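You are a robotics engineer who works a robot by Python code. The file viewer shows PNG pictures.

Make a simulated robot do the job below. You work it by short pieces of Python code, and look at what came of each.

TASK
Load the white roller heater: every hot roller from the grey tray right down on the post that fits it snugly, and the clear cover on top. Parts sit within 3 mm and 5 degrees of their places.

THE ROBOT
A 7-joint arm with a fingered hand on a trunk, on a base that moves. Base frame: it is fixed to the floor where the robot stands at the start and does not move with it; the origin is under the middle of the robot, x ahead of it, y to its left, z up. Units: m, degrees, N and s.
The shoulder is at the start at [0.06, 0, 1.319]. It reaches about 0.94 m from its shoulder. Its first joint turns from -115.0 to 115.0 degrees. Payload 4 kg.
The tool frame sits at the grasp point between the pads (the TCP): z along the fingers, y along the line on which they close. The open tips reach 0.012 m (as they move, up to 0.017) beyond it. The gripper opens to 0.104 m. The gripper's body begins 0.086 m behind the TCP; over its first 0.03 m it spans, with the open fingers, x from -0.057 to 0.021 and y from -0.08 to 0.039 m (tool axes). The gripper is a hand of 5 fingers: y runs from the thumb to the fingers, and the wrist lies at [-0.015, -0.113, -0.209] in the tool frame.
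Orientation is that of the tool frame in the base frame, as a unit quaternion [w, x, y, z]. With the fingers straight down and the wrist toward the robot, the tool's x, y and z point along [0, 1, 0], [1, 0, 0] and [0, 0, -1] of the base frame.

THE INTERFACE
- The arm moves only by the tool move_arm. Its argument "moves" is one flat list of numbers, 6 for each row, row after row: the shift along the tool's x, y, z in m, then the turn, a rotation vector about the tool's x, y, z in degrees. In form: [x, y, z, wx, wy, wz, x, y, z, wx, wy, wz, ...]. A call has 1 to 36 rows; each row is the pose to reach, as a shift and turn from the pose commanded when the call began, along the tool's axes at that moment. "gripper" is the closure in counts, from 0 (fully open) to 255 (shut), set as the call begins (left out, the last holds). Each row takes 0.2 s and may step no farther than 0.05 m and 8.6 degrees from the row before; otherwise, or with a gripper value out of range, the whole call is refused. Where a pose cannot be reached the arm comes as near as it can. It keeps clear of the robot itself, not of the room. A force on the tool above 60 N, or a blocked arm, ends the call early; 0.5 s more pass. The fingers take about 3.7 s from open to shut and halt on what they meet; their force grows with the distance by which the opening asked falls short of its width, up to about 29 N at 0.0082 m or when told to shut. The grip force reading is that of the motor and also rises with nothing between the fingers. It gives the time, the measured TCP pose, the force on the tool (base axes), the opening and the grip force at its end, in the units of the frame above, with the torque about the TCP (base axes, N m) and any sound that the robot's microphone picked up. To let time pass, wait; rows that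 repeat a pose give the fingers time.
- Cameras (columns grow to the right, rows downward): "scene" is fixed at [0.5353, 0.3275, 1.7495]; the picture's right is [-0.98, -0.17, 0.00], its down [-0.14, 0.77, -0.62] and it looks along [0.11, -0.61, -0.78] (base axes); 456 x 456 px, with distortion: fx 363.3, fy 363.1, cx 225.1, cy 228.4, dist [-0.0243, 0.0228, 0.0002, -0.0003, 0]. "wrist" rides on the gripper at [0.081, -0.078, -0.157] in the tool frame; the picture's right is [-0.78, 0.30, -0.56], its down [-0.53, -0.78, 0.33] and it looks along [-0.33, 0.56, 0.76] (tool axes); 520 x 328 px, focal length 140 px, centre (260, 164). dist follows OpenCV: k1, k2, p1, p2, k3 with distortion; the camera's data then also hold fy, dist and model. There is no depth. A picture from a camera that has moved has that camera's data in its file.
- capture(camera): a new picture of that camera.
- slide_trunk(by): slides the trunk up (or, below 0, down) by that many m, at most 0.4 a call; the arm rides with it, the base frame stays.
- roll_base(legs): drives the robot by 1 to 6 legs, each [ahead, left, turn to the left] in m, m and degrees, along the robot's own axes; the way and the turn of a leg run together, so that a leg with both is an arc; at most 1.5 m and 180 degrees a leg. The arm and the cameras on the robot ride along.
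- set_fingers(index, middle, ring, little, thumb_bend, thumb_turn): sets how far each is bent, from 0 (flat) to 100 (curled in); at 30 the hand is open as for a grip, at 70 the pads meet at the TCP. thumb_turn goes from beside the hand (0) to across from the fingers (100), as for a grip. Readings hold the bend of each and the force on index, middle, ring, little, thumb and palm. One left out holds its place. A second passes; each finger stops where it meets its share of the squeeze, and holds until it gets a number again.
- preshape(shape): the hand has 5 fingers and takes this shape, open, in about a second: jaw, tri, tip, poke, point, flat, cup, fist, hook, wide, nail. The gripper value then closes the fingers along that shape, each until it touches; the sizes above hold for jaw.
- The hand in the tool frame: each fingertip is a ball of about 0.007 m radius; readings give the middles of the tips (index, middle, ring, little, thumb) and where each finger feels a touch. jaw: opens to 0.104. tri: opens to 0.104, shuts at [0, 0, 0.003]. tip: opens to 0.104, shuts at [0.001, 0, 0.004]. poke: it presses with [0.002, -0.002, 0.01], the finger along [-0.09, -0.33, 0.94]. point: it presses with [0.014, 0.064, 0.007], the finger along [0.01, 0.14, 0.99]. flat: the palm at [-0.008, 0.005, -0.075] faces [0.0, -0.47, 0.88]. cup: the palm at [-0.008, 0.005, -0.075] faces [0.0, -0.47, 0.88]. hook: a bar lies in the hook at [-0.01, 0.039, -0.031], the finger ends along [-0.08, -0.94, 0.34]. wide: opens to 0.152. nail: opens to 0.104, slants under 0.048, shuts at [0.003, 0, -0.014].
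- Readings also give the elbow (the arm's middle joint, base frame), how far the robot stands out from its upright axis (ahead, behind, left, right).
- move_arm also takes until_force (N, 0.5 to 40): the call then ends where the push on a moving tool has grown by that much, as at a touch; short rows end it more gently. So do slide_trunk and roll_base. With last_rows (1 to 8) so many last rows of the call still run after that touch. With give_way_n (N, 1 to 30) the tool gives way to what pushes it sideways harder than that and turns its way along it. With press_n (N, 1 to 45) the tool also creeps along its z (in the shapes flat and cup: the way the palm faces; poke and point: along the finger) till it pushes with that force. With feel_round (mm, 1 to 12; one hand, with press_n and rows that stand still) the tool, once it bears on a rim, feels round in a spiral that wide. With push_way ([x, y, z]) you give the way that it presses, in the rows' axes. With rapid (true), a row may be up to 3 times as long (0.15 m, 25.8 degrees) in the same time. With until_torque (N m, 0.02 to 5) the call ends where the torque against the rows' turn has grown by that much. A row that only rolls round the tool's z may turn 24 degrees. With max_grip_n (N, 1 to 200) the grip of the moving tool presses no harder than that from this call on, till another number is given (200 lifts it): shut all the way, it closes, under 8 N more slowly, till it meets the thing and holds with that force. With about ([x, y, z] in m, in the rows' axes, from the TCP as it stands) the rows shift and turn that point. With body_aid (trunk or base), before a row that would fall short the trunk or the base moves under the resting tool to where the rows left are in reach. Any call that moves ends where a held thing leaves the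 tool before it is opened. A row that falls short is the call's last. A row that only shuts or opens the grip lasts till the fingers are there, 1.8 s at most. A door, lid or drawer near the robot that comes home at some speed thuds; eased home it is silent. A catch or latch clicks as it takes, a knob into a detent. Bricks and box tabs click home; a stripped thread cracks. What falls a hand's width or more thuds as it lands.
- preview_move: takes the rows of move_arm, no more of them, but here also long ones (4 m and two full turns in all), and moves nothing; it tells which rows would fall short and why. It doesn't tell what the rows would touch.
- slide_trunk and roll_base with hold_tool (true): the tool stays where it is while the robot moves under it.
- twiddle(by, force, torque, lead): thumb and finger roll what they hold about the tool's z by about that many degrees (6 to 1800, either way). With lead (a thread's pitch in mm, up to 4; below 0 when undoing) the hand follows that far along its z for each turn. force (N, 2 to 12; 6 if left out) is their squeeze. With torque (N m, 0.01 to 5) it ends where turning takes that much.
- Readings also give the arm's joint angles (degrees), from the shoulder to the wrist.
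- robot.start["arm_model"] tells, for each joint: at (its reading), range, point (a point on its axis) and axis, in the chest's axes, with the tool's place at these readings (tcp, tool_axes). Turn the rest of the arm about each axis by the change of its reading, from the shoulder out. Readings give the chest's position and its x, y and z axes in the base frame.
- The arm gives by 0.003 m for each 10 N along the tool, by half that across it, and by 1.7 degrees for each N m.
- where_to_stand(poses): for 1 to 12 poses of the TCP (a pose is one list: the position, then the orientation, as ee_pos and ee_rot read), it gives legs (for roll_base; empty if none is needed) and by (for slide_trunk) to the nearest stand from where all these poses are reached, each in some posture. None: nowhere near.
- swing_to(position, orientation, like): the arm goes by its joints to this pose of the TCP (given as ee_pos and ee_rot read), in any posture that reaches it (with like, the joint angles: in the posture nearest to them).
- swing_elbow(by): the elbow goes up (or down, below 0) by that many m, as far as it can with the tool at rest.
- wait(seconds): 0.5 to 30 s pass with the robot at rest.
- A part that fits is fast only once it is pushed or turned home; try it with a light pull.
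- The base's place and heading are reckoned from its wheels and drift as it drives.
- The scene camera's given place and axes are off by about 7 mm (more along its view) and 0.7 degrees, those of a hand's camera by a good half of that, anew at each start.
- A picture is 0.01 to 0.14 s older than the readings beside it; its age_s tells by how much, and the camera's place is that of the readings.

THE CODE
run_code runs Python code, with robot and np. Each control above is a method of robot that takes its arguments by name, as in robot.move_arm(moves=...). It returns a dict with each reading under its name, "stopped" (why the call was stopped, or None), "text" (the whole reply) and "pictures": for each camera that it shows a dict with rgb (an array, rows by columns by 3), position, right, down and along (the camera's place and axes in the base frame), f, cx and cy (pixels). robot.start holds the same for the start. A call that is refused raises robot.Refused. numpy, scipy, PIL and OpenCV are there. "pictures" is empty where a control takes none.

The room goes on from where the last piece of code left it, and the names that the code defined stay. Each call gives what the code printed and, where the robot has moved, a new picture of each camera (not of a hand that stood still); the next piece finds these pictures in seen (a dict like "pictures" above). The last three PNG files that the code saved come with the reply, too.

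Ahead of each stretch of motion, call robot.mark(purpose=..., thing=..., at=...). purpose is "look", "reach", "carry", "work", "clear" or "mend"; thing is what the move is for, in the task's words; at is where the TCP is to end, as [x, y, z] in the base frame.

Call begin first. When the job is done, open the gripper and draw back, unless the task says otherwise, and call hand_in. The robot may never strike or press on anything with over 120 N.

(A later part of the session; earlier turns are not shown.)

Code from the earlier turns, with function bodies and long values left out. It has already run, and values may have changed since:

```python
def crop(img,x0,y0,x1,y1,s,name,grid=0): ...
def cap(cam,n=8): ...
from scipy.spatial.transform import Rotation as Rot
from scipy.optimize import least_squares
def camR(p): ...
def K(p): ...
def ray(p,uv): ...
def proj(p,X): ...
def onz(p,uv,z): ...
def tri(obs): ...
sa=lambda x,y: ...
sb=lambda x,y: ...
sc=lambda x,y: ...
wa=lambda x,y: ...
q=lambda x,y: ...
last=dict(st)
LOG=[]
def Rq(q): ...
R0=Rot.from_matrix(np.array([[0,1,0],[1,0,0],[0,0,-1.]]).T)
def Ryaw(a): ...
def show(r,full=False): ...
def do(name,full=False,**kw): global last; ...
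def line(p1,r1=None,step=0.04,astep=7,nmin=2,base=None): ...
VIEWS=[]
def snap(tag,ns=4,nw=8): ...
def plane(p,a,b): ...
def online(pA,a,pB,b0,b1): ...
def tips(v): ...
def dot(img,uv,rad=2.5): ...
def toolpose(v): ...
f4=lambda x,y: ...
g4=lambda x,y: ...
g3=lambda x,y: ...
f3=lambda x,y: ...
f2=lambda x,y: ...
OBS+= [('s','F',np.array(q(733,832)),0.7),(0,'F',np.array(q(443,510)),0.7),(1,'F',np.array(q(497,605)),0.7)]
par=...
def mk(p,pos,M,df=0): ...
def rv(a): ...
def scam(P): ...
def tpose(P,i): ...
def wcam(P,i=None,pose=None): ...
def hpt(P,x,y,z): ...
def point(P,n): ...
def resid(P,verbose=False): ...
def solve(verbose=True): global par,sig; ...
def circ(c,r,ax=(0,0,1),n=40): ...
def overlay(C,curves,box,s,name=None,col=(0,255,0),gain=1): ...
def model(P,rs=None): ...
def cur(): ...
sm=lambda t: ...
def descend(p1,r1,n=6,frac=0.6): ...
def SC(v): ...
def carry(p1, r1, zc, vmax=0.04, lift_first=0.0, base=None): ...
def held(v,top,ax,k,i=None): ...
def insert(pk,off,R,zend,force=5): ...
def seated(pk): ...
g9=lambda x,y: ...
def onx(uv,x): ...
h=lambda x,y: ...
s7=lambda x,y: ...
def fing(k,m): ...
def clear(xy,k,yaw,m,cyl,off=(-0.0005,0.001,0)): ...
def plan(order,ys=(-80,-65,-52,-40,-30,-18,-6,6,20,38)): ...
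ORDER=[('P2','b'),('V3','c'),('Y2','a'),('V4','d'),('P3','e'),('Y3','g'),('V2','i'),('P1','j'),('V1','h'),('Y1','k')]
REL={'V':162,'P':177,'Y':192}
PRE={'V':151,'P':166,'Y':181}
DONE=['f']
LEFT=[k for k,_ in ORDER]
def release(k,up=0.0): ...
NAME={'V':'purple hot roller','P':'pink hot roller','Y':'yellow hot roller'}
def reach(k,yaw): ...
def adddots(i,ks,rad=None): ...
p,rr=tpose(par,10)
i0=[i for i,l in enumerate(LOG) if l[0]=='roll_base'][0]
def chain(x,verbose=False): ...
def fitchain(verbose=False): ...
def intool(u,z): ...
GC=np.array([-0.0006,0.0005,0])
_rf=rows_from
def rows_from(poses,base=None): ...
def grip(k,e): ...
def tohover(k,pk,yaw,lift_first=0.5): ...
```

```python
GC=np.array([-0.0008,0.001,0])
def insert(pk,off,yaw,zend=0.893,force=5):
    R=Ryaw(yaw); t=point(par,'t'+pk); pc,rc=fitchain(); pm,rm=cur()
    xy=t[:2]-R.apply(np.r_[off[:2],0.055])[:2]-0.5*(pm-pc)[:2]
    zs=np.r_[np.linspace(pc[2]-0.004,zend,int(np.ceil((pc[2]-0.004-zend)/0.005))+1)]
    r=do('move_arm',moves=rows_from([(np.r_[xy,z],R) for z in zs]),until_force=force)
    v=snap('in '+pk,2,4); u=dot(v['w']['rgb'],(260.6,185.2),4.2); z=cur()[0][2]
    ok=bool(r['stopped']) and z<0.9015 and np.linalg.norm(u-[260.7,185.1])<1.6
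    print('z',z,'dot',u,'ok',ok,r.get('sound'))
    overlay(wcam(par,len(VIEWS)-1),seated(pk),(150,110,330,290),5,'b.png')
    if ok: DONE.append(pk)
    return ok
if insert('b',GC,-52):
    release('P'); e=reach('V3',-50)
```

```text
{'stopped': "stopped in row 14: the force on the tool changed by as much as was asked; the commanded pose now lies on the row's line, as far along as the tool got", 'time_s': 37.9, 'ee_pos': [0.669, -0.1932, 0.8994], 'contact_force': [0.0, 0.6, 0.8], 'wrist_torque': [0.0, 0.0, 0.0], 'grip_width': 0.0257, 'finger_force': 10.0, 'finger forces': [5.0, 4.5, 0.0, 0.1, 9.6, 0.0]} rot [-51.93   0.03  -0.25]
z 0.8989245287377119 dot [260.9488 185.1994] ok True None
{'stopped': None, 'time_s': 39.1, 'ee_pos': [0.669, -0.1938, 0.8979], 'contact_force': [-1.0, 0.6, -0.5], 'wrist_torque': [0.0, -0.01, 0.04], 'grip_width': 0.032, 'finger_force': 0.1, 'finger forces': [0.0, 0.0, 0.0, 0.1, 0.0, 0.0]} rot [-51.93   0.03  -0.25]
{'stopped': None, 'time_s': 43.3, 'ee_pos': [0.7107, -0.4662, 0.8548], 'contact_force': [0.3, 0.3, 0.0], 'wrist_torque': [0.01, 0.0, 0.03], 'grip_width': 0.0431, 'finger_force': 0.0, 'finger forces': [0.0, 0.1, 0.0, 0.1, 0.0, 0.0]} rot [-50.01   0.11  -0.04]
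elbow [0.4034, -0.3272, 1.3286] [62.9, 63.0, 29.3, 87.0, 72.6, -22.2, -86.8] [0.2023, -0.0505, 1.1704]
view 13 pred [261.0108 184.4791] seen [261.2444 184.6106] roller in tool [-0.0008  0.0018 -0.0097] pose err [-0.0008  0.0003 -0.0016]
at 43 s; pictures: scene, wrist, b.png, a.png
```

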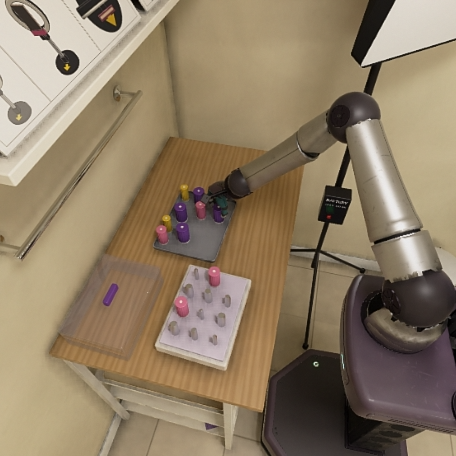

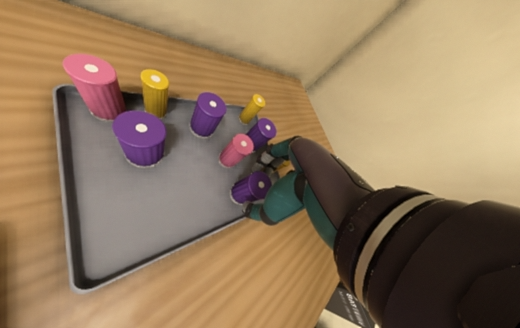

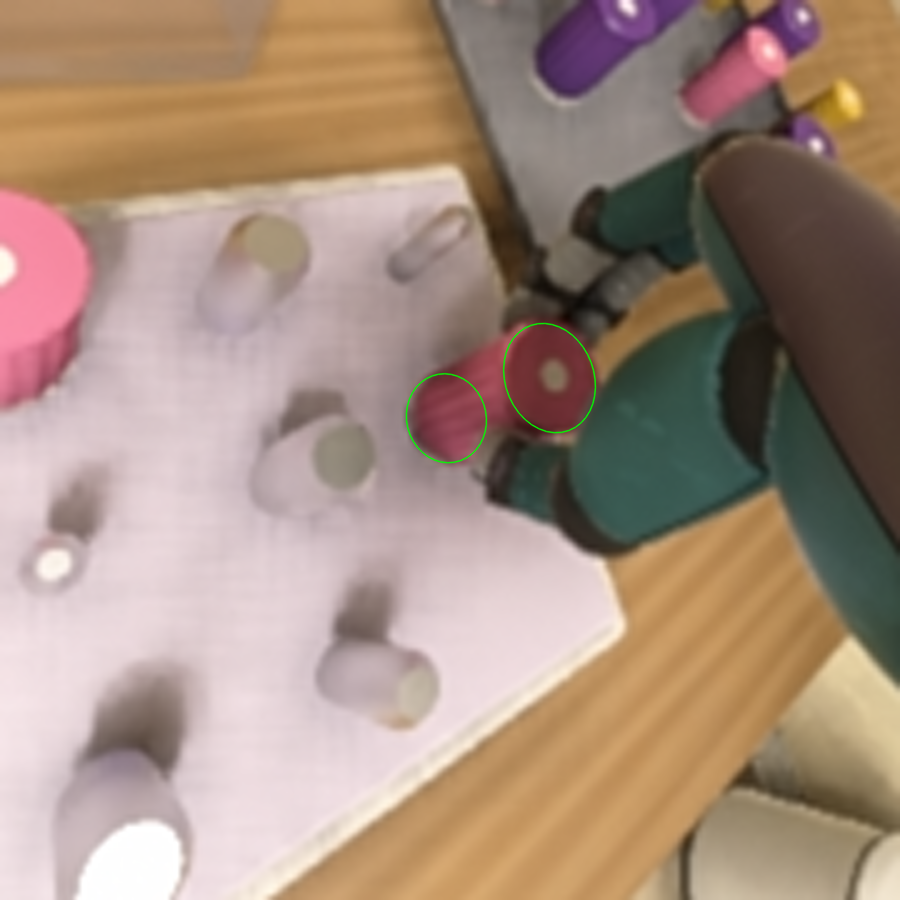

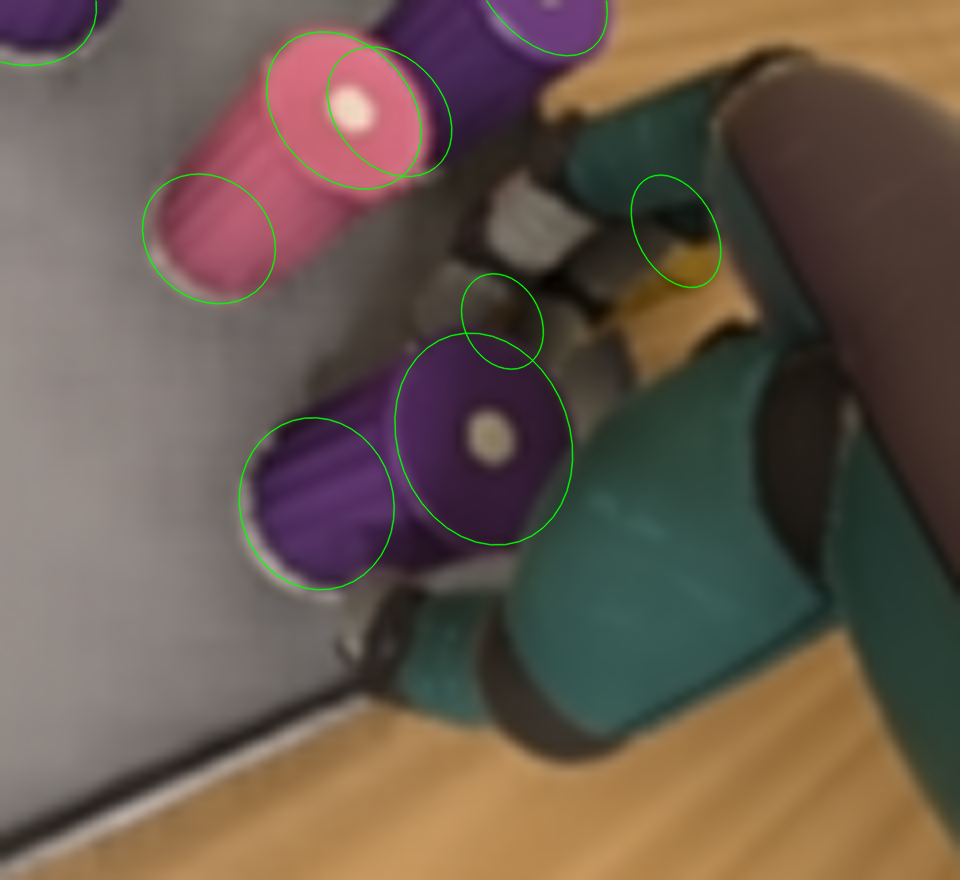

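```python
adddots(13,['V3','P1','P3','Y3','V4','V2','Y1','V1'])
g12=lambda x,y:np.array((150+x/5,110+y/5))
for k,a in {'c':(274,246),'d':(343,456),'e':(417,690),'g':(53,565)}.items(): OBS.append((12,'t'+k,g12(*a),0.4))
solve(False)
p,rr=tpose(par,13); e=rr.inv().apply(point(par,'V3')-p); print(e)
grip('V3',e); top=tohover('V3','c',-50,0.7)
```

```text
cost 47.60685679083923 345 124
wc [-0.0025 -0.0034 -0.0051  0.0289  0.1113  0.1752] +- [0.0006 0.0006 0.0012 0.0862 0.0831 0.0893]
heat [ 0.6783 -0.1113 -6.3417  0.0538  0.056   0.8949] +- [0.0005 0.0005 0.0924 0.0002 0.0001 0.0012]
rz [0.8641] +- [0.0013]
[-0.0007  0.002  -0.0097]
{'stopped': None, 'time_s': 44.6, 'ee_pos': [0.7116, -0.466, 0.8551], 'contact_force': [-0.5, 0.4, 0.0], 'wrist_torque': [0.02, 0.0, 0.03], 'grip_width': 0.0327, 'finger_force': 11.8, 'finger forces': [6.0, 5.2, 0.0, 0.0, 11.0, 0.0]} rot [-50.01   0.11  -0.04]
held dot [260.5419 184.6511] [[0.008, 0.019, 0.0048], [-0.0061, 0.0187, 0.0032], None, None, [0.0003, -0.0179, 0.0036]]
{'stopped': None, 'time_s': 48.8, 'ee_pos': [0.7284, -0.1414, 0.9584], 'contact_force': [-0.3, 0.2, -0.8], 'wrist_torque': [-0.02, -0.02, -0.01], 'grip_width': 0.032, 'finger_force': 12.1, 'finger forces': [5.9, 5.2, 0.0, 0.1, 11.1, 0.0]} rot [-50.01   0.11  -0.04]
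elbow [0.4479, -0.1796, 1.4312] [35.3, 40.7, 40.6, 113.9, 86.1, -48.0, -59.8] [[0.0077, 0.0188, 0.0037], [-0.0056, 0.0178, 0.0031], None, None, [0.0017, -0.0188, 0.0025]]
view 14 dot [260.3251 184.6025] [-0.0002  0.0021 -0.0081] pose err [-0.0004  0.0022  0.0003]
at 49 s; pictures: scene, wrist, a.png, b.png, c.png
```

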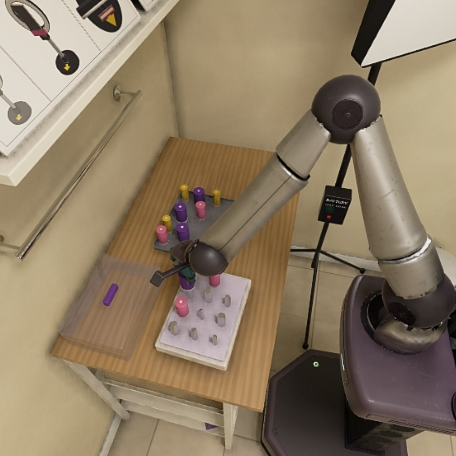

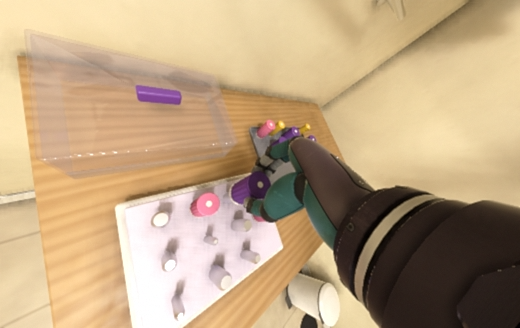

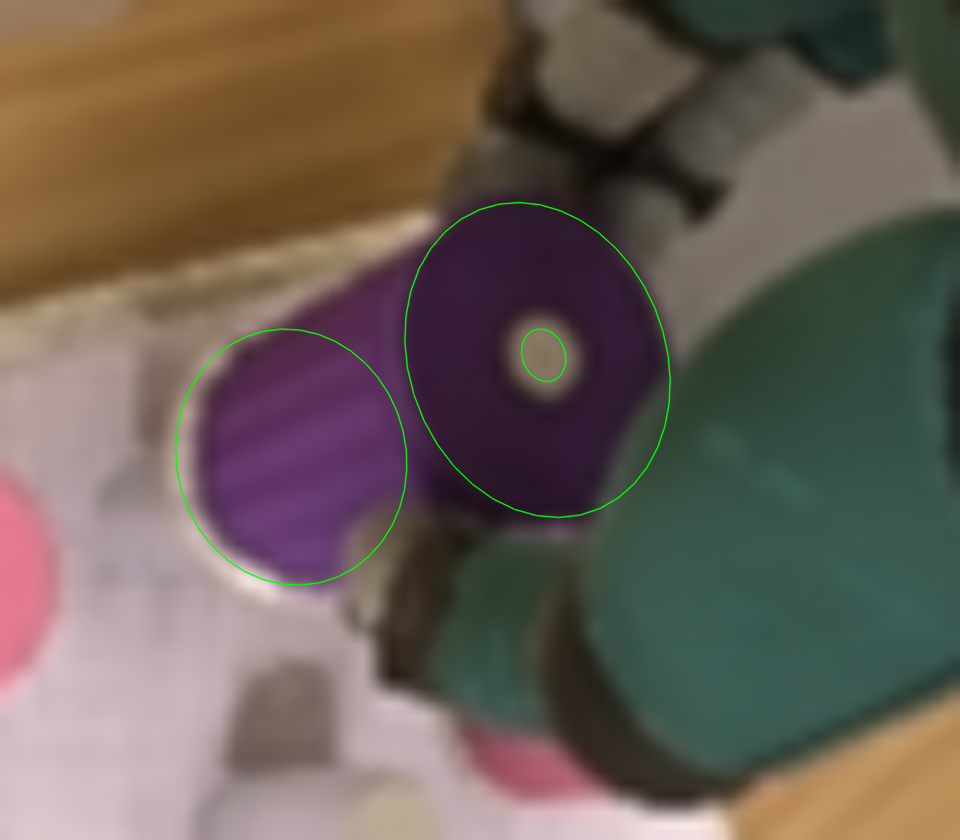

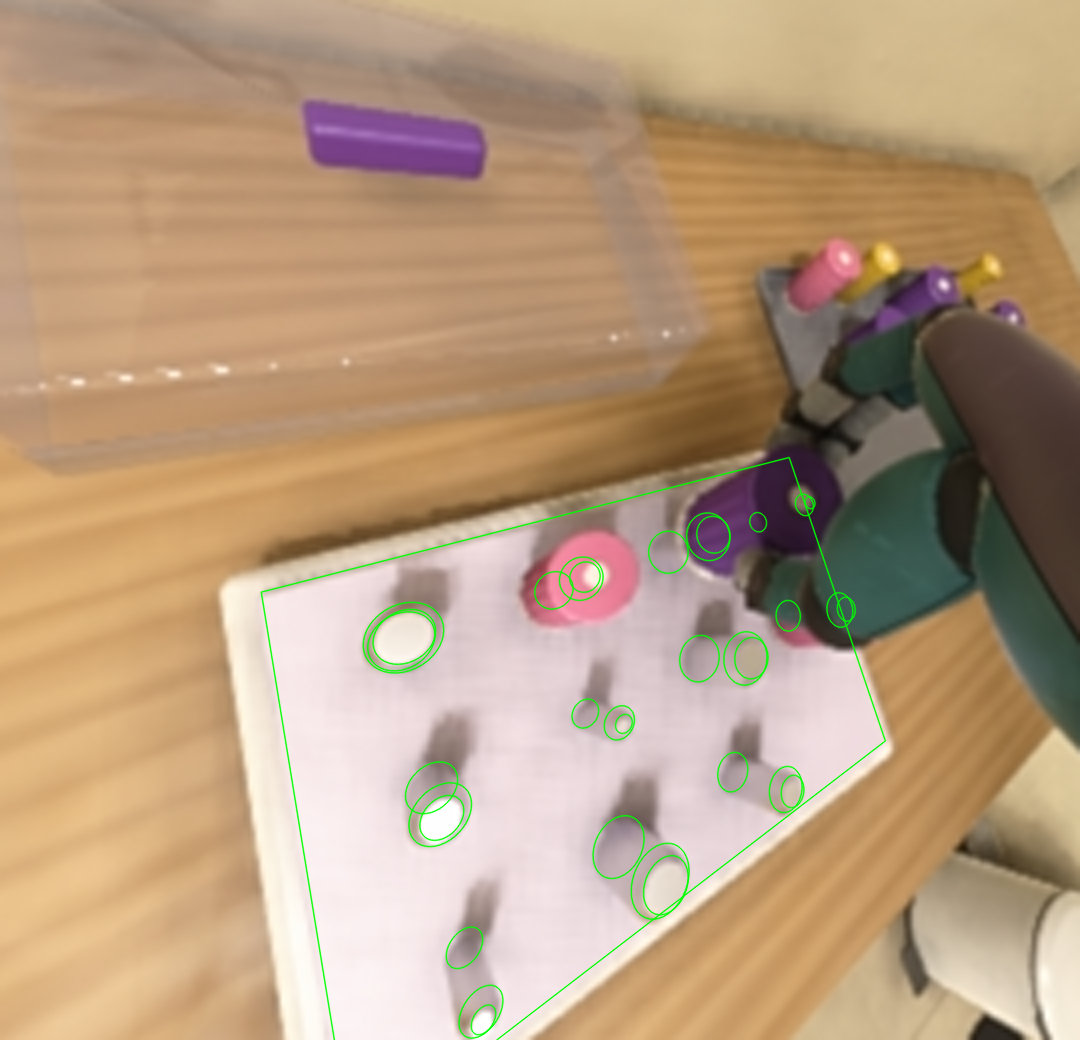

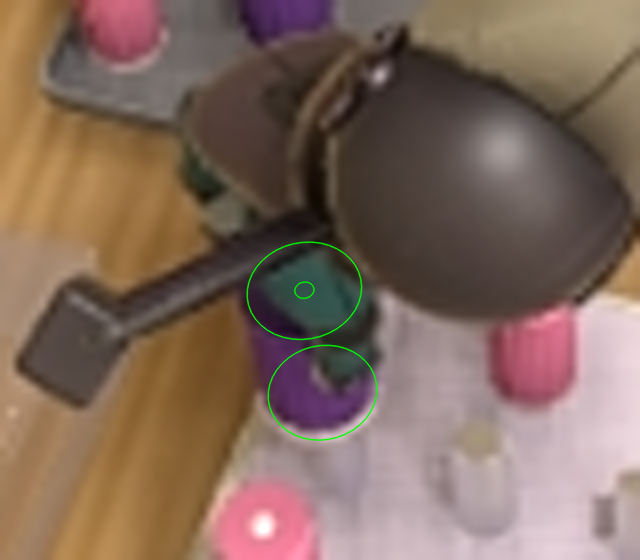

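```python
fitchain(True)
_fc=fitchain
def fitchain(verbose=False):
    pc,rc=_fc(verbose); pm,rm=cur(); w=0.75 if np.linalg.norm(last['contact_force'])<2.5 and not last['stopped'] else 0
    return pc+w*(pm-pc),rc
def insert(pk,off,yaw,zend=0.892,force=5):
    R=Ryaw(yaw); t=point(par,'t'+pk); pc,rc=fitchain()
    xy=t[:2]-R.apply(np.r_[off[:2],0.055])[:2]
    zs=np.r_[np.linspace(pc[2]-0.004,zend,int(np.ceil((pc[2]-0.004-zend)/0.005))+1)]
    r=do('move_arm',moves=rows_from([(np.r_[xy,z],R) for z in zs]),until_force=force)
    v=snap('in '+pk,2,4); u=dot(v['w']['rgb'],(260.6,185.2),4.2); z=cur()[0][2]
    ok=bool(r['stopped']) and z<0.9015 and np.linalg.norm(u-[260.7,185.1])<1.6
    print('z',z,'dot',u,'ok',ok,r.get('sound'))
    overlay(wcam(par,len(VIEWS)-1),seated(pk),(150,110,330,290),5,'b.png')
    if ok: DONE.append(pk)
    return ok
if insert('c',[0.0,0.001],-50):
    release('V'); e=reach('Y2',-50)
```

```text
[-0.3 -0.2  0.1] [-0.08  0.12  0.38]
[-0.4 -0.2  0.3] [ 0.08 -0.08  0.15]
[-0.4 -0.2  0.2] [ 0.08 -0.08  0.23]
[-0.8 -0.6 -0.6] [ 0.01 -0.22  0.05]
[ 0.  -0.4  0. ] [ 0.09 -0.06 -0.24]
[-0.1 -0.4  0.8] [ 0.   -0.14 -0.24]
[ 0.5 -0.9  0.2] [ 0.1   0.1  -0.24]
[ 1.3  0.3 -1.5] [-0.13  0.04 -0.22]
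[ 0.7 -0.  -0.2] [-0.13  0.04 -0.22]
[ 0.4  0.1 -0.4] [-0.13  0.04 -0.22]
[-0.3 -0.4  1. ] [-0.23 -0.    0.06]
[-0.1  0.2  1.2] [-0.24  0.01  0.06]
[-0.1 -0.4 -0.3] [-0.24  0.01  0.06]
[-0.3  0.  -0.7] [-0.05  0.08 -0.01]
[-0.1  1.  -0.4] [-0.05  0.08 -0.01]
[-0.2  2.3  0.3] [-0.03  0.1  -0.02]
[ 0.0006  0.0009  0.0002  0.0917  0.0515 -0.1092  0.0056 -0.0061  0.0052] [ 0.7286 -0.1437  0.9581] [-49.9967   0.0044  -0.0075]
{'stopped': "stopped in row 14: the force on the tool changed by as much as was asked; the commanded pose now lies on the row's line, as far along as the tool got", 'time_s': 52.2, 'ee_pos': [0.7277, -0.1453, 0.8996], 'contact_force': [0.0, 0.0, 0.4], 'wrist_torque': [0.0, -0.01, 0.0], 'grip_width': 0.0319, 'finger_force': 11.9, 'finger forces': [6.0, 4.6, 0.0, 0.0, 11.1, 0.0]} rot [-50.01   0.11  -0.04]
z 0.8988010560875299 dot [260.7612 185.0866] ok True None
{'stopped': None, 'time_s': 53.7, 'ee_pos': [0.7291, -0.1448, 0.8983], 'contact_force': [-0.5, 0.5, 0.8], 'wrist_torque': [0.01, 0.0, 0.0], 'grip_width': 0.0363, 'finger_force': 0.2, 'finger forces': [0.0, 0.0, 0.0, 0.0, 0.2, 0.1]} rot [-50.01   0.11  -0.04]
{'stopped': 'stopped in row 8: the held thing left the tool; the commanded pose is now the measured one', 'time_s': 55.7, 'ee_pos': [0.7299, -0.284, 0.9411], 'contact_force': [0.4, -0.3, 0.0], 'wrist_torque': [0.01, 0.04, 0.05], 'grip_width': 0.0292, 'finger_force': 0.0, 'finger forces': [0.0, 0.0, 0.0, 0.0, 0.1, 0.0]} rot [-50.01   0.15   0.07]
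elbow [0.4197, -0.2316, 1.421] [48.6, 43.9, 33.4, 107.4, 80.4, -34.3, -71.6] [0.2024, -0.0491, 1.1699]
view 16 pred [304.8766 161.2056] seen [312.035  152.3193] roller in tool [-0.184   0.2488  0.0774] pose err [-0.0028  0.2494  0.0858]
at 56 s; pictures: scene, wrist, b.png, a.png
```

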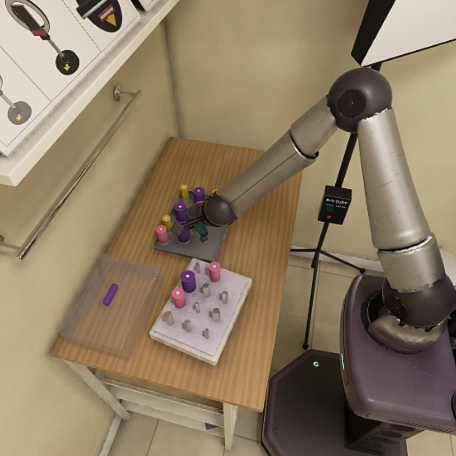

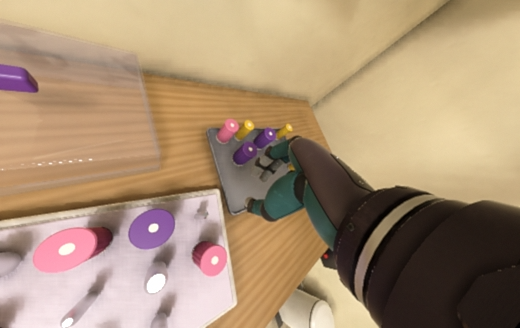

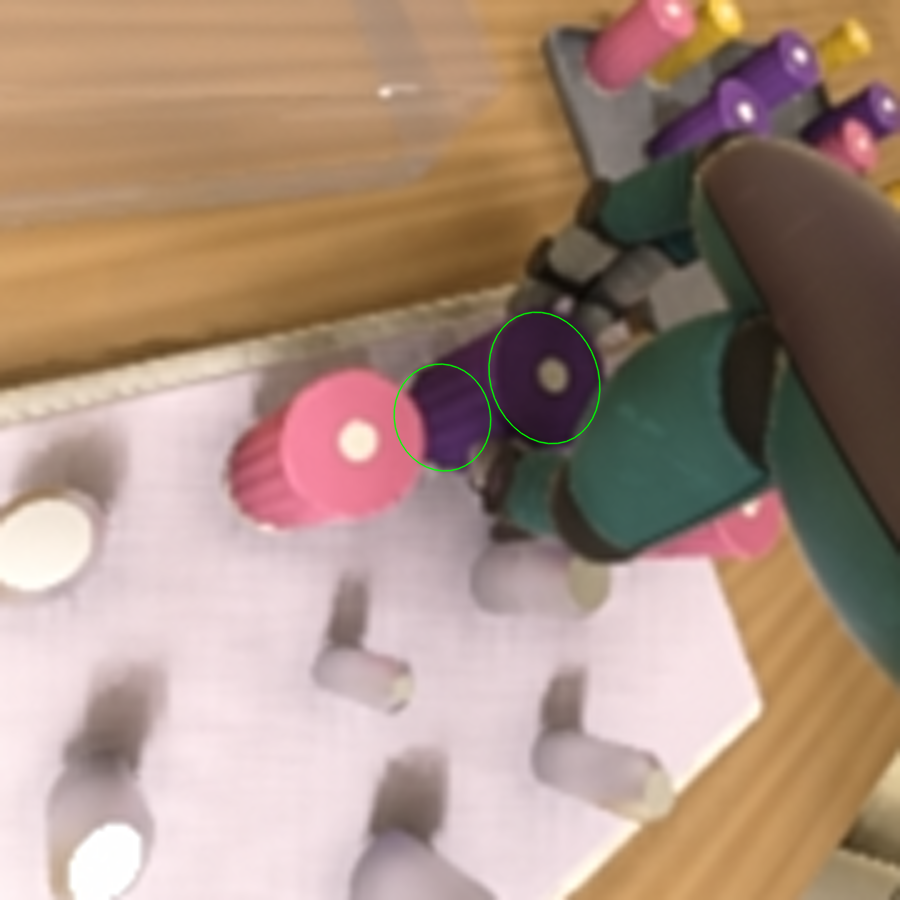

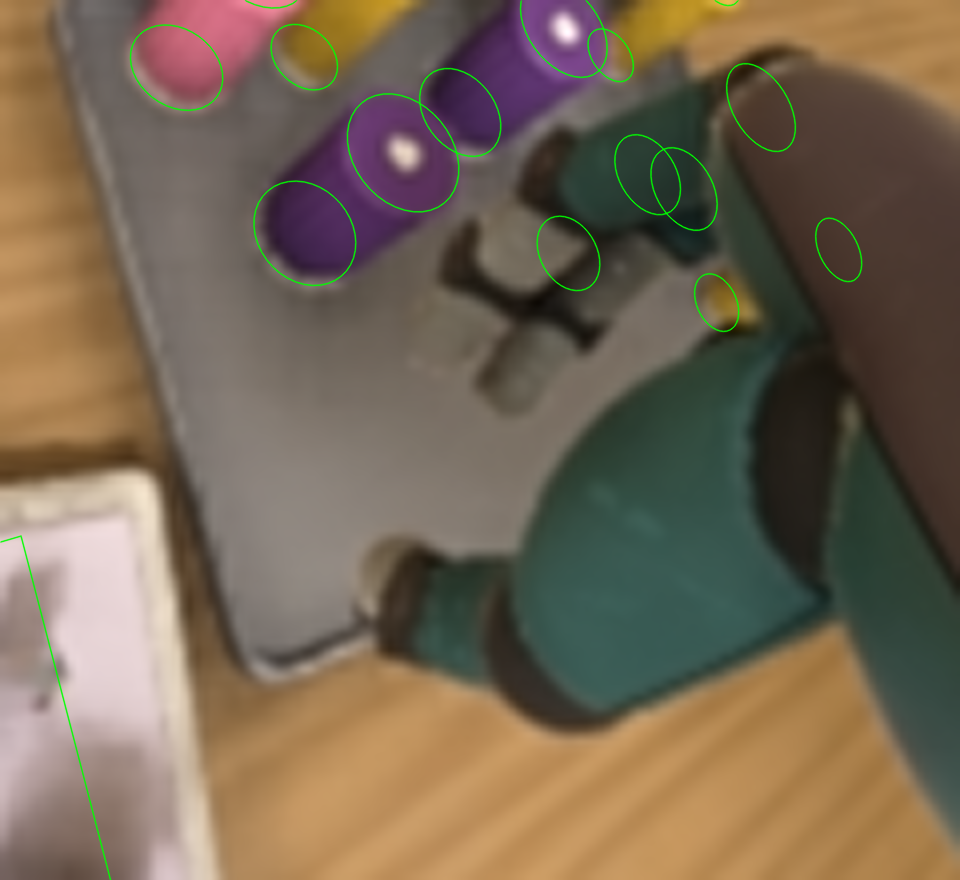

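```python
v16=VIEWS[16]; v16['s']=cap('scene',8)
print(last['text'])
crop(v16['s']['rgb'],140,245,265,370,9,'a.png')
crop(v16['w']['rgb'],0,170,260,328,5,'b.png')
overlay(SC(v16),model(par,LEFT),(45,175,265,375),5,'c.png');
```

```text
time_s: 55.7
ee_pos: [0.7299, -0.284, 0.9411]
ee_rot: [-0.001, 0.94, 0.342, -0.001]
contact_force: [0.4, -0.3, 0.0]
wrist_torque: [0.01, 0.04, 0.05]
grip_width: 0.0292
finger_force: 0.0
shape: tri
bend: [59.0, 58.0, 95.0, 96.0, 59.0, 100.0]
finger forces: [0.0, 0.0, 0.0, 0.0, 0.1, 0.0]
fingertips: [[0.0098, 0.0222, 0.0039], [-0.0089, 0.0225, 0.0044], [-0.025, -0.0067, -0.0543], [-0.0358, -0.009, -0.0622], [0.0007, -0.0229, 0.0032]]
joint angles: [48.6, 43.9, 33.4, 107.4, 80.4, -34.3, -71.6]
elbow: [0.4197, -0.2316, 1.421]
joints allow a turn about the tool's z of: [320.0, -220.0]
trunk travel left (down, up): [-0.75, 0.24]
robot x, y, heading: [0.1987, -0.0488, 0.0]
stands out: [0.575, 0.276, 0.276, 0.292]
chest position: [0.2024, -0.0491, 1.1699]
chest axes: [[1.0, -0.002, -0.0013], [0.0021, 1.0, 0.0006], [0.0013, -0.0006, 1.0]]
stopped in row 8: the held thing left the tool; the commanded pose is now the measured one
at 56 s; pictures: a.png, b.png, c.png
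```

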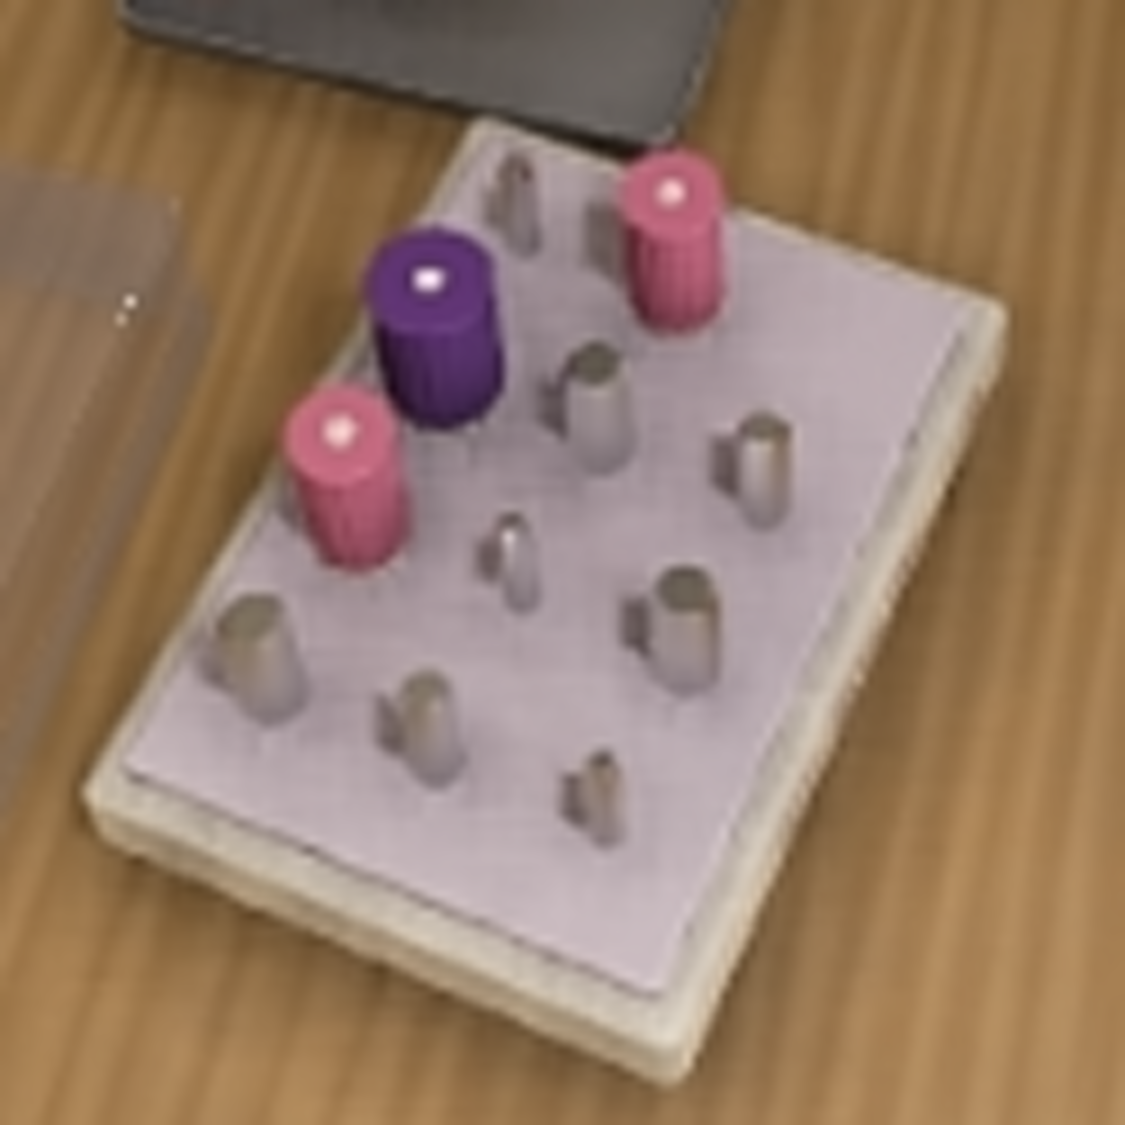

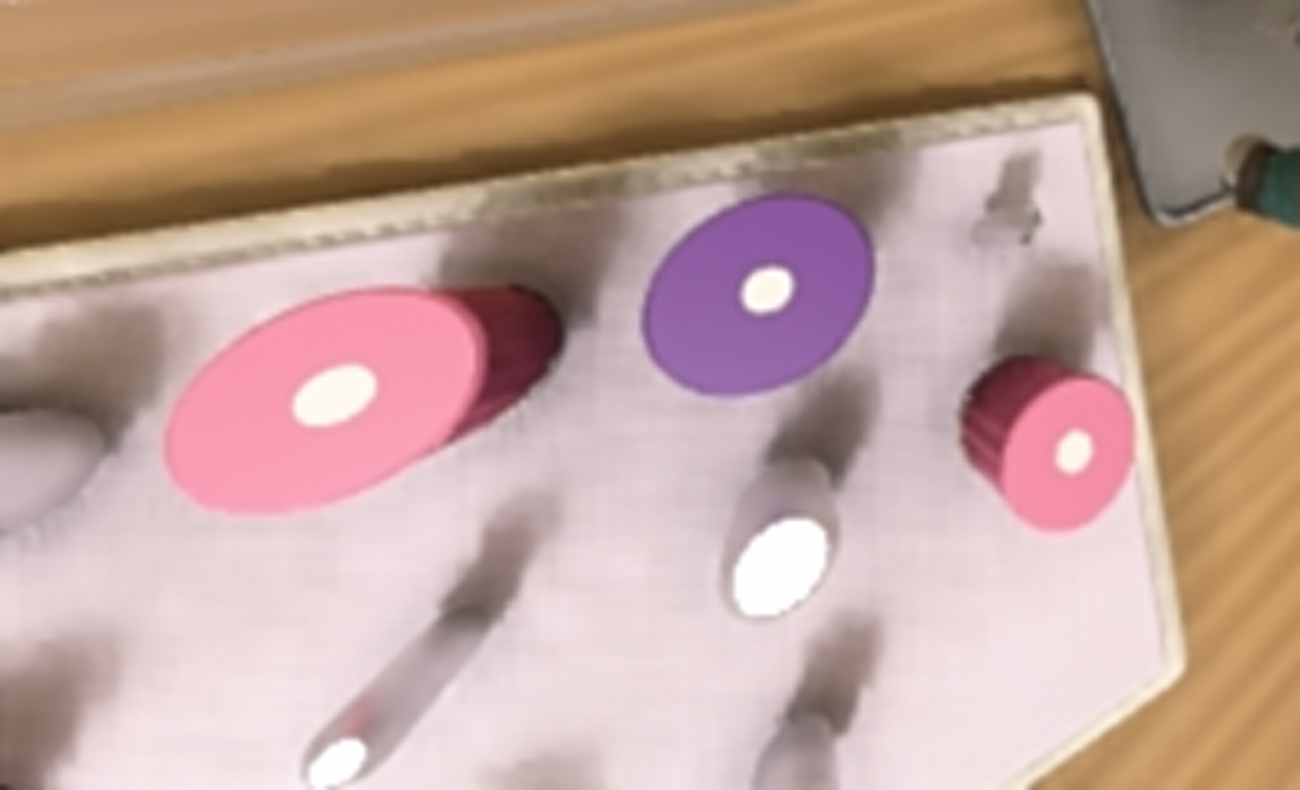

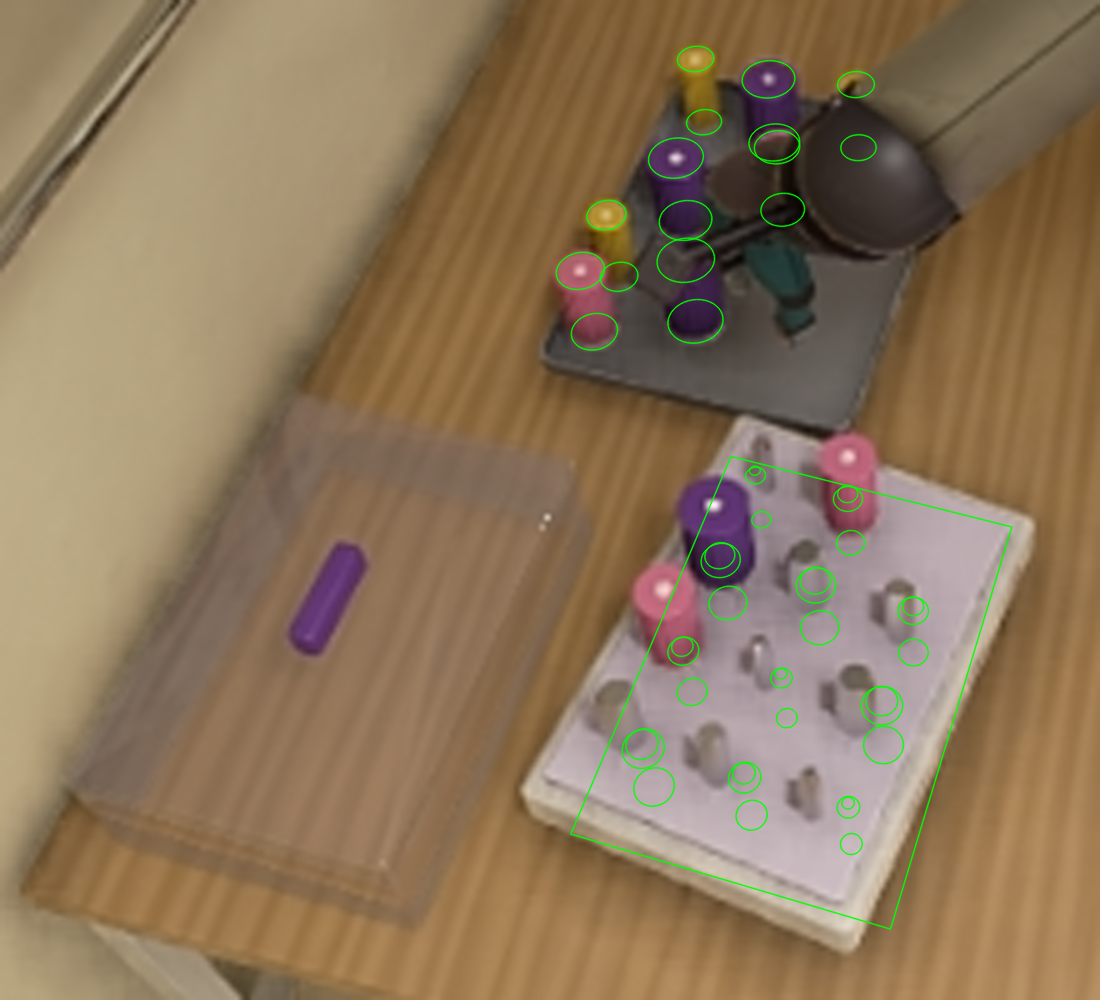

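```python
OBS=[(o[0],'o'+o[1],o[2],o[3]) if (o[1][0]=='t' or o[1][:2]=='pc') else o for o in OBS]
par['heat0']=par['heat'][:3].copy(); par['heat']=par['heat']+[0.01,-0.017,-7,0,0,0]
_pt=point
def point(P,n):
    if n[0]=='o':
        Q=dict(P); Q['heat']=np.r_[P['heat0'],P['heat'][3:]]; return _pt(Q,n[1:])
    return _pt(P,n)
s16=lambda x,y:np.array((140+x/9,245+y/9)); w16=lambda x,y:np.array((x/5,170+y/5))
for k,a in {'d':(596,360),'e':(766,427),'h':(688,587),'i':(254,615),'j':(428,686),'k':(603,759),'g':(510,520),'a':(518,162)}.items(): OBS.append(('s','t'+k,s16(*a),0.35))
OBS+=[('s','pc2',s16(657,997),0.5),('s','pc3',s16(123,768),0.5),(16,'pc0',w16(1083,120),0.6),(16,'td',w16(782,565),0.4),(16,'tg',w16(337,762),0.4)]
for k,(a,b,rad) in {'Nf':((340,431),(336,395),12),'Nc':((428,279),(768,289),8),'Nb':((671,192),(1074,451),7)}.items():
    ua=dot(v16['s']['rgb'],s16(*a),2.5); ub=dot(v16['w']['rgb'],w16(*b),rad); OBS+=[('s',k,ua,0.15),(16,k,ub,0.2)]; par[k]=tri([(scam(par),ua),(wcam(par,16),ub)])[0]
adddots(16,['V4','V2','P3'])
solve(False); solve(False); print(par['heat0'],par['Df'],par['plate'])
for k in 'fcb': print(k,par['N'+k],par['N'+k]-point(par,'t'+k))
overlay(SC(v16),model(par,[])+seated('f')+seated('b')+seated('c'),(140,245,265,370),8,'a.png')
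overlay(wcam(par,16),model(par,[])+seated('f')+seated('b')+seated('c'),(0,170,260,328),5,'b.png');
```

```text
cost 55.53186265375051 395 142
wc [-0.0025 -0.0034 -0.0055  0.027   0.1071  0.146 ] +- [0.0005 0.0006 0.0011 0.0816 0.0801 0.0851]
heat [  0.69    -0.1278 -12.9873   0.0538   0.056    0.8953] +- [0.0005 0.0005 0.2136 0.0001 0.0001 0.0011]
rz [0.8646] +- [0.0012]
cost 55.53186265372392 395 142
wc [-0.0025 -0.0034 -0.0055  0.027   0.1071  0.146 ] +- [0.0005 0.0006 0.0011 0.0816 0.0801 0.0851]
heat [  0.69    -0.1278 -12.9873   0.0538   0.056    0.8953] +- [0.0005 0.0005 0.2136 0.0001 0.0001 0.0011]
rz [0.8646] +- [0.0012]
[ 0.6783 -0.1113 -6.3318] [ 0.7353 -0.0903  0.9074] [0.0854 0.12   0.8434]
f [ 0.7493 -0.1129  0.9087] [ 0.0005 -0.0003  0.0134]
c [ 0.7364 -0.167   0.9091] [0.0002 0.0002 0.0138]
b [ 0.6714 -0.2099  0.9088] [ 0.0003 -0.0002  0.0134]
at 56 s; pictures: a.png, b.png
```

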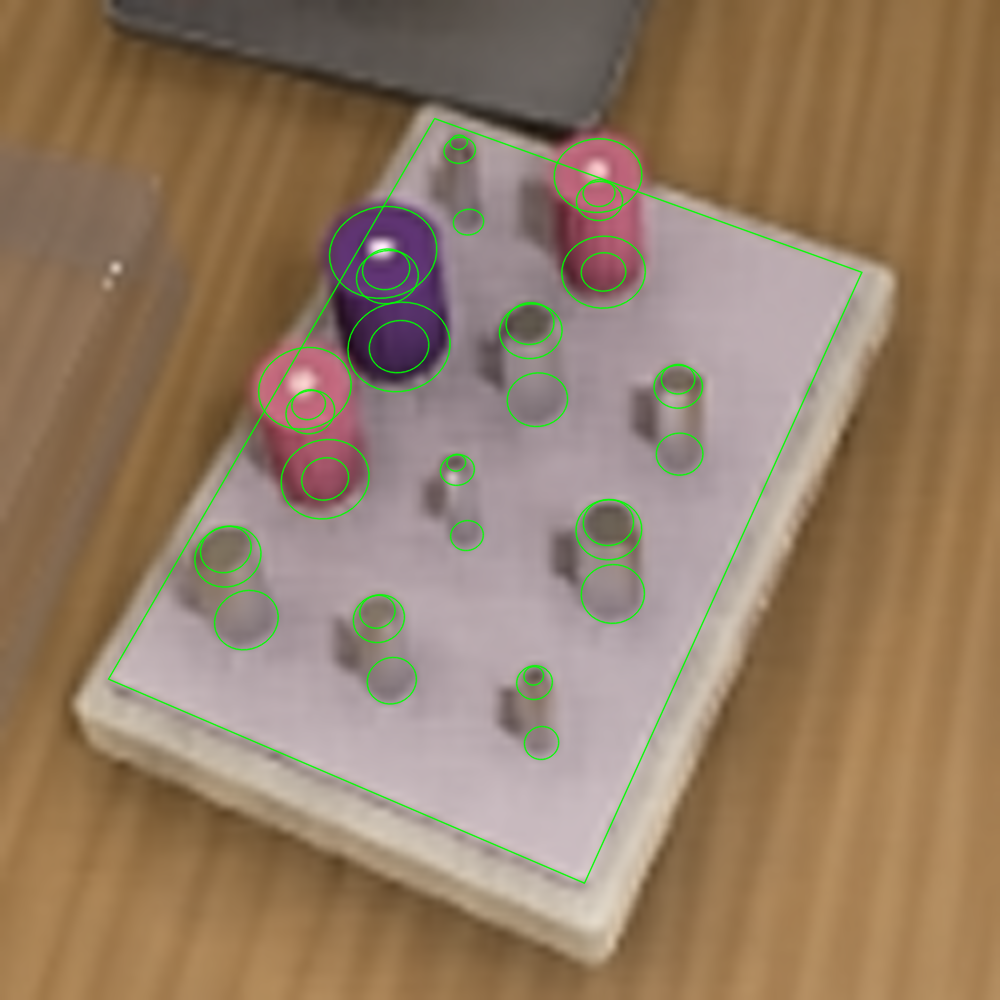

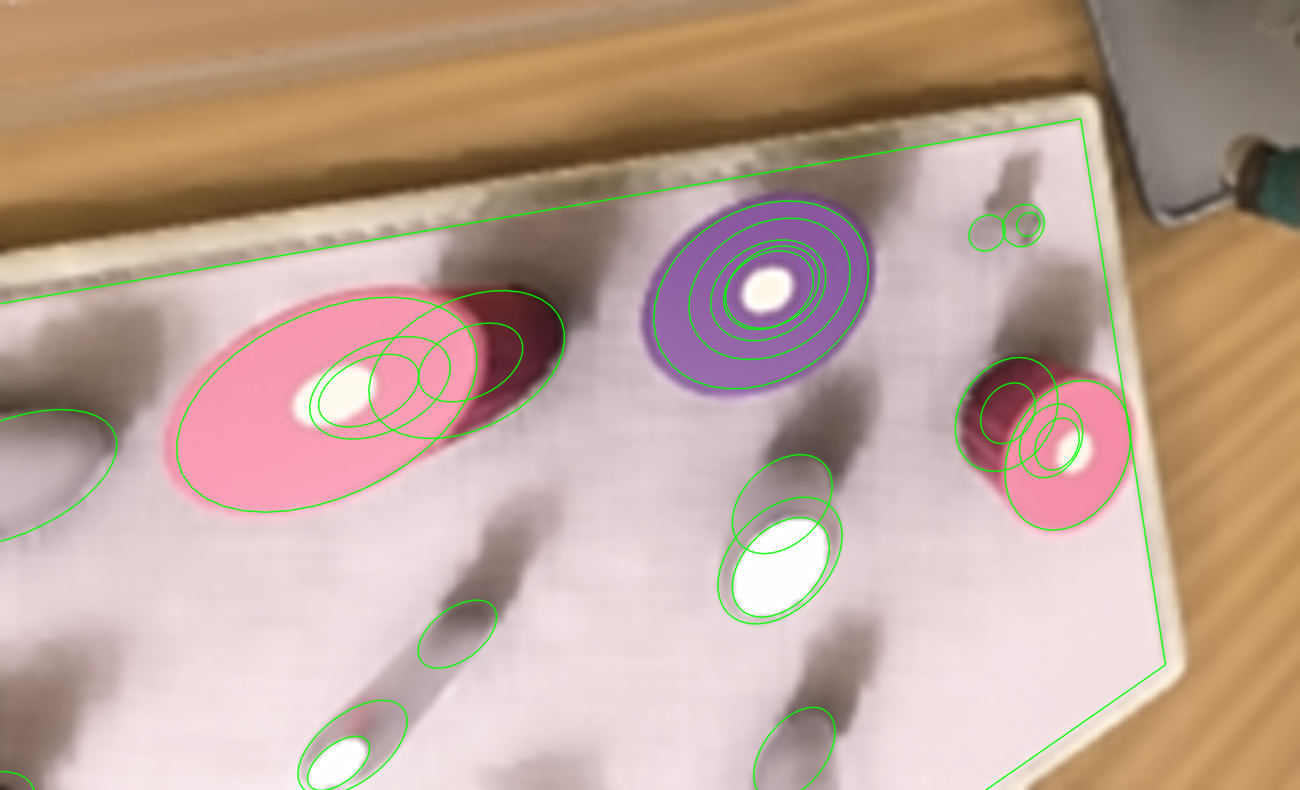

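```python
i0=len(LOG)-1; RH=0.064
def chain(x,verbose=False):
    p=np.array(LOG[i0][2]['ee_pos'])+x[:3]; r=rv(x[3:6])*Rq(LOG[i0][2]['ee_rot']); E=list(x[:3]/0.0007)+list(x[3:6]/0.12); j=6
    for n,kw,res in LOG[i0+1:]:
        if n=='move_arm':
            m=np.array(kw['moves'][-6:],float); p=p+r.apply(m[:3]); r=r*rv(m[3:])
            if res['stopped'] or 'press_n' in kw: p=p+[0,0,x[j]]; j+=1
        ep=np.array(res['ee_pos'])-p-np.array(res['contact_force'])*[.00015,.00015,.0003]*(np.linalg.norm(res['contact_force'])>2.5); er=(Rq(res['ee_rot'])*r.inv()).as_rotvec(degrees=True)
        E+=list(ep/0.0007)+list(er/0.2)
        if verbose: print((ep*1e3).round(1),er.round(2))
    return np.array(E),p,r
REL={'V':158,'P':174,'Y':189}; PRE={'V':151,'P':166,'Y':181}
def atroller(k,tgt):
    v=snap('at '+k); i=len(VIEWS)-1; C=wcam(par,i); pu=proj(C,point(par,k))[0]; u=dot(C['rgb'],pu,4.2); p,rr=cur()
    e=rr.inv().apply(onz(C,u,par['rz'][0])-p); print('view',i,'pred',pu,'seen',u,'roller in tool',e,'pose err',p-tgt)
    overlay(C,model(par,LEFT),(200,130,320,240),8,'a.png'); v['dot']=u
    s=SC(v); print('seated dots, px off:',{j:(dot(s['rgb'],proj(s,point(par,'t'+j)+[0,0,0.0135])[0],2.5)-proj(s,point(par,'t'+j)+[0,0,0.0135])[0]).round(1).tolist() for j in DONE})
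    return e
def reach(k,yaw,prev):
    R=Ryaw(yaw); tgt=np.r_[par[k],0.856]-R.apply(GC); p0,r0=fitchain(); d=(R*r0.inv()).as_rotvec()
    L=np.linalg.norm((tgt-p0)[:2]); Ta=max(1.5*L/0.043,1.5*np.degrees(np.linalg.norm(d))/7.8); ta=2.4; T=ta+Ta+2.5; n=int(np.ceil(T)); path=[]
    from scipy.interpolate import PchipInterpolator as PI
    zf=PI([-1,0,ta,ta+1.5,ta+0.5*Ta,ta+Ta-0.3,T,T+1],[p0[2],p0[2],p0[2]+0.034,0.945,0.945,0.888,tgt[2],tgt[2]])
    for t in np.arange(1,n+1)/n*T:
        a=sm((t-ta)/Ta); path.append((np.r_[p0[:2]+(tgt-p0)[:2]*a,zf(t)],Rot.from_rotvec(d*a)*r0))
    robot.mark(purpose='reach',thing=NAME[k[0]],at=tgt.tolist())
    kw={'gripper':PRE[k[0]]} if PRE[k[0]]<REL[prev] else {}
    r=do('move_arm',moves=rows_from(path),**kw); print('elbow',r['elbow'],r['joint angles'],r['chest position'])
    assert not r['stopped']
    return atroller(k,tgt)
R=Ryaw(-56); tgt=np.r_[par['Y2'],0.856]-R.apply(GC)
robot.mark(purpose='reach',thing=NAME['Y'],at=tgt.tolist())
p0,r0=fitchain(); d=(R*r0.inv()).as_rotvec(); n=12
path=[(p0+(tgt-p0)*[sm(i/9),sm(i/9),sm((i-4.5)/7.5)],Rot.from_rotvec(d*sm(i/9))*r0) for i in range(1,n+1)]
print(np.array([p for p,_ in path]))
r=do('move_arm',moves=rows_from(path)); print(r['elbow'])
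e=atroller('Y2',tgt)
```

```text
[[ 0.73   -0.2925  0.9411]
 [ 0.7302 -0.3154  0.9411]
 [ 0.7306 -0.3486  0.9411]
 [ 0.731  -0.3879  0.9411]
 [ 0.7315 -0.4293  0.94  ]
 [ 0.7319 -0.4686  0.9322]
 [ 0.7323 -0.5017  0.919 ]
 [ 0.7325 -0.5246  0.9028]
 [ 0.7326 -0.5332  0.886 ]
 [ 0.7326 -0.5332  0.8709]
 [ 0.7326 -0.5332  0.8601]
 [ 0.7326 -0.5332  0.856 ]]
{'stopped': None, 'time_s': 59.3, 'ee_pos': [0.7329, -0.5324, 0.8582], 'contact_force': [-0.8, 0.0, 0.6], 'wrist_torque': [-0.02, 0.04, 0.0], 'grip_width': 0.0299, 'finger_force': 0.0, 'finger forces': [0.0, 0.0, 0.0, 0.1, 0.1, 0.0]} rot [-55.81  -0.07  -0.22]
[0.416, -0.3354, 1.2994]
view 17 pred [259.6591 185.5804] seen [259.6892 185.1716] roller in tool [-0.0005  0.0019 -0.0065] pose err [-0.0003  0.0002  0.0022]
seated dots, px off: {'f': [-0.2, -0.1], 'b': [-0.1, -0.1], 'c': [-0.2, 0.0]}
at 59 s; pictures: scene, wrist, a.png
```

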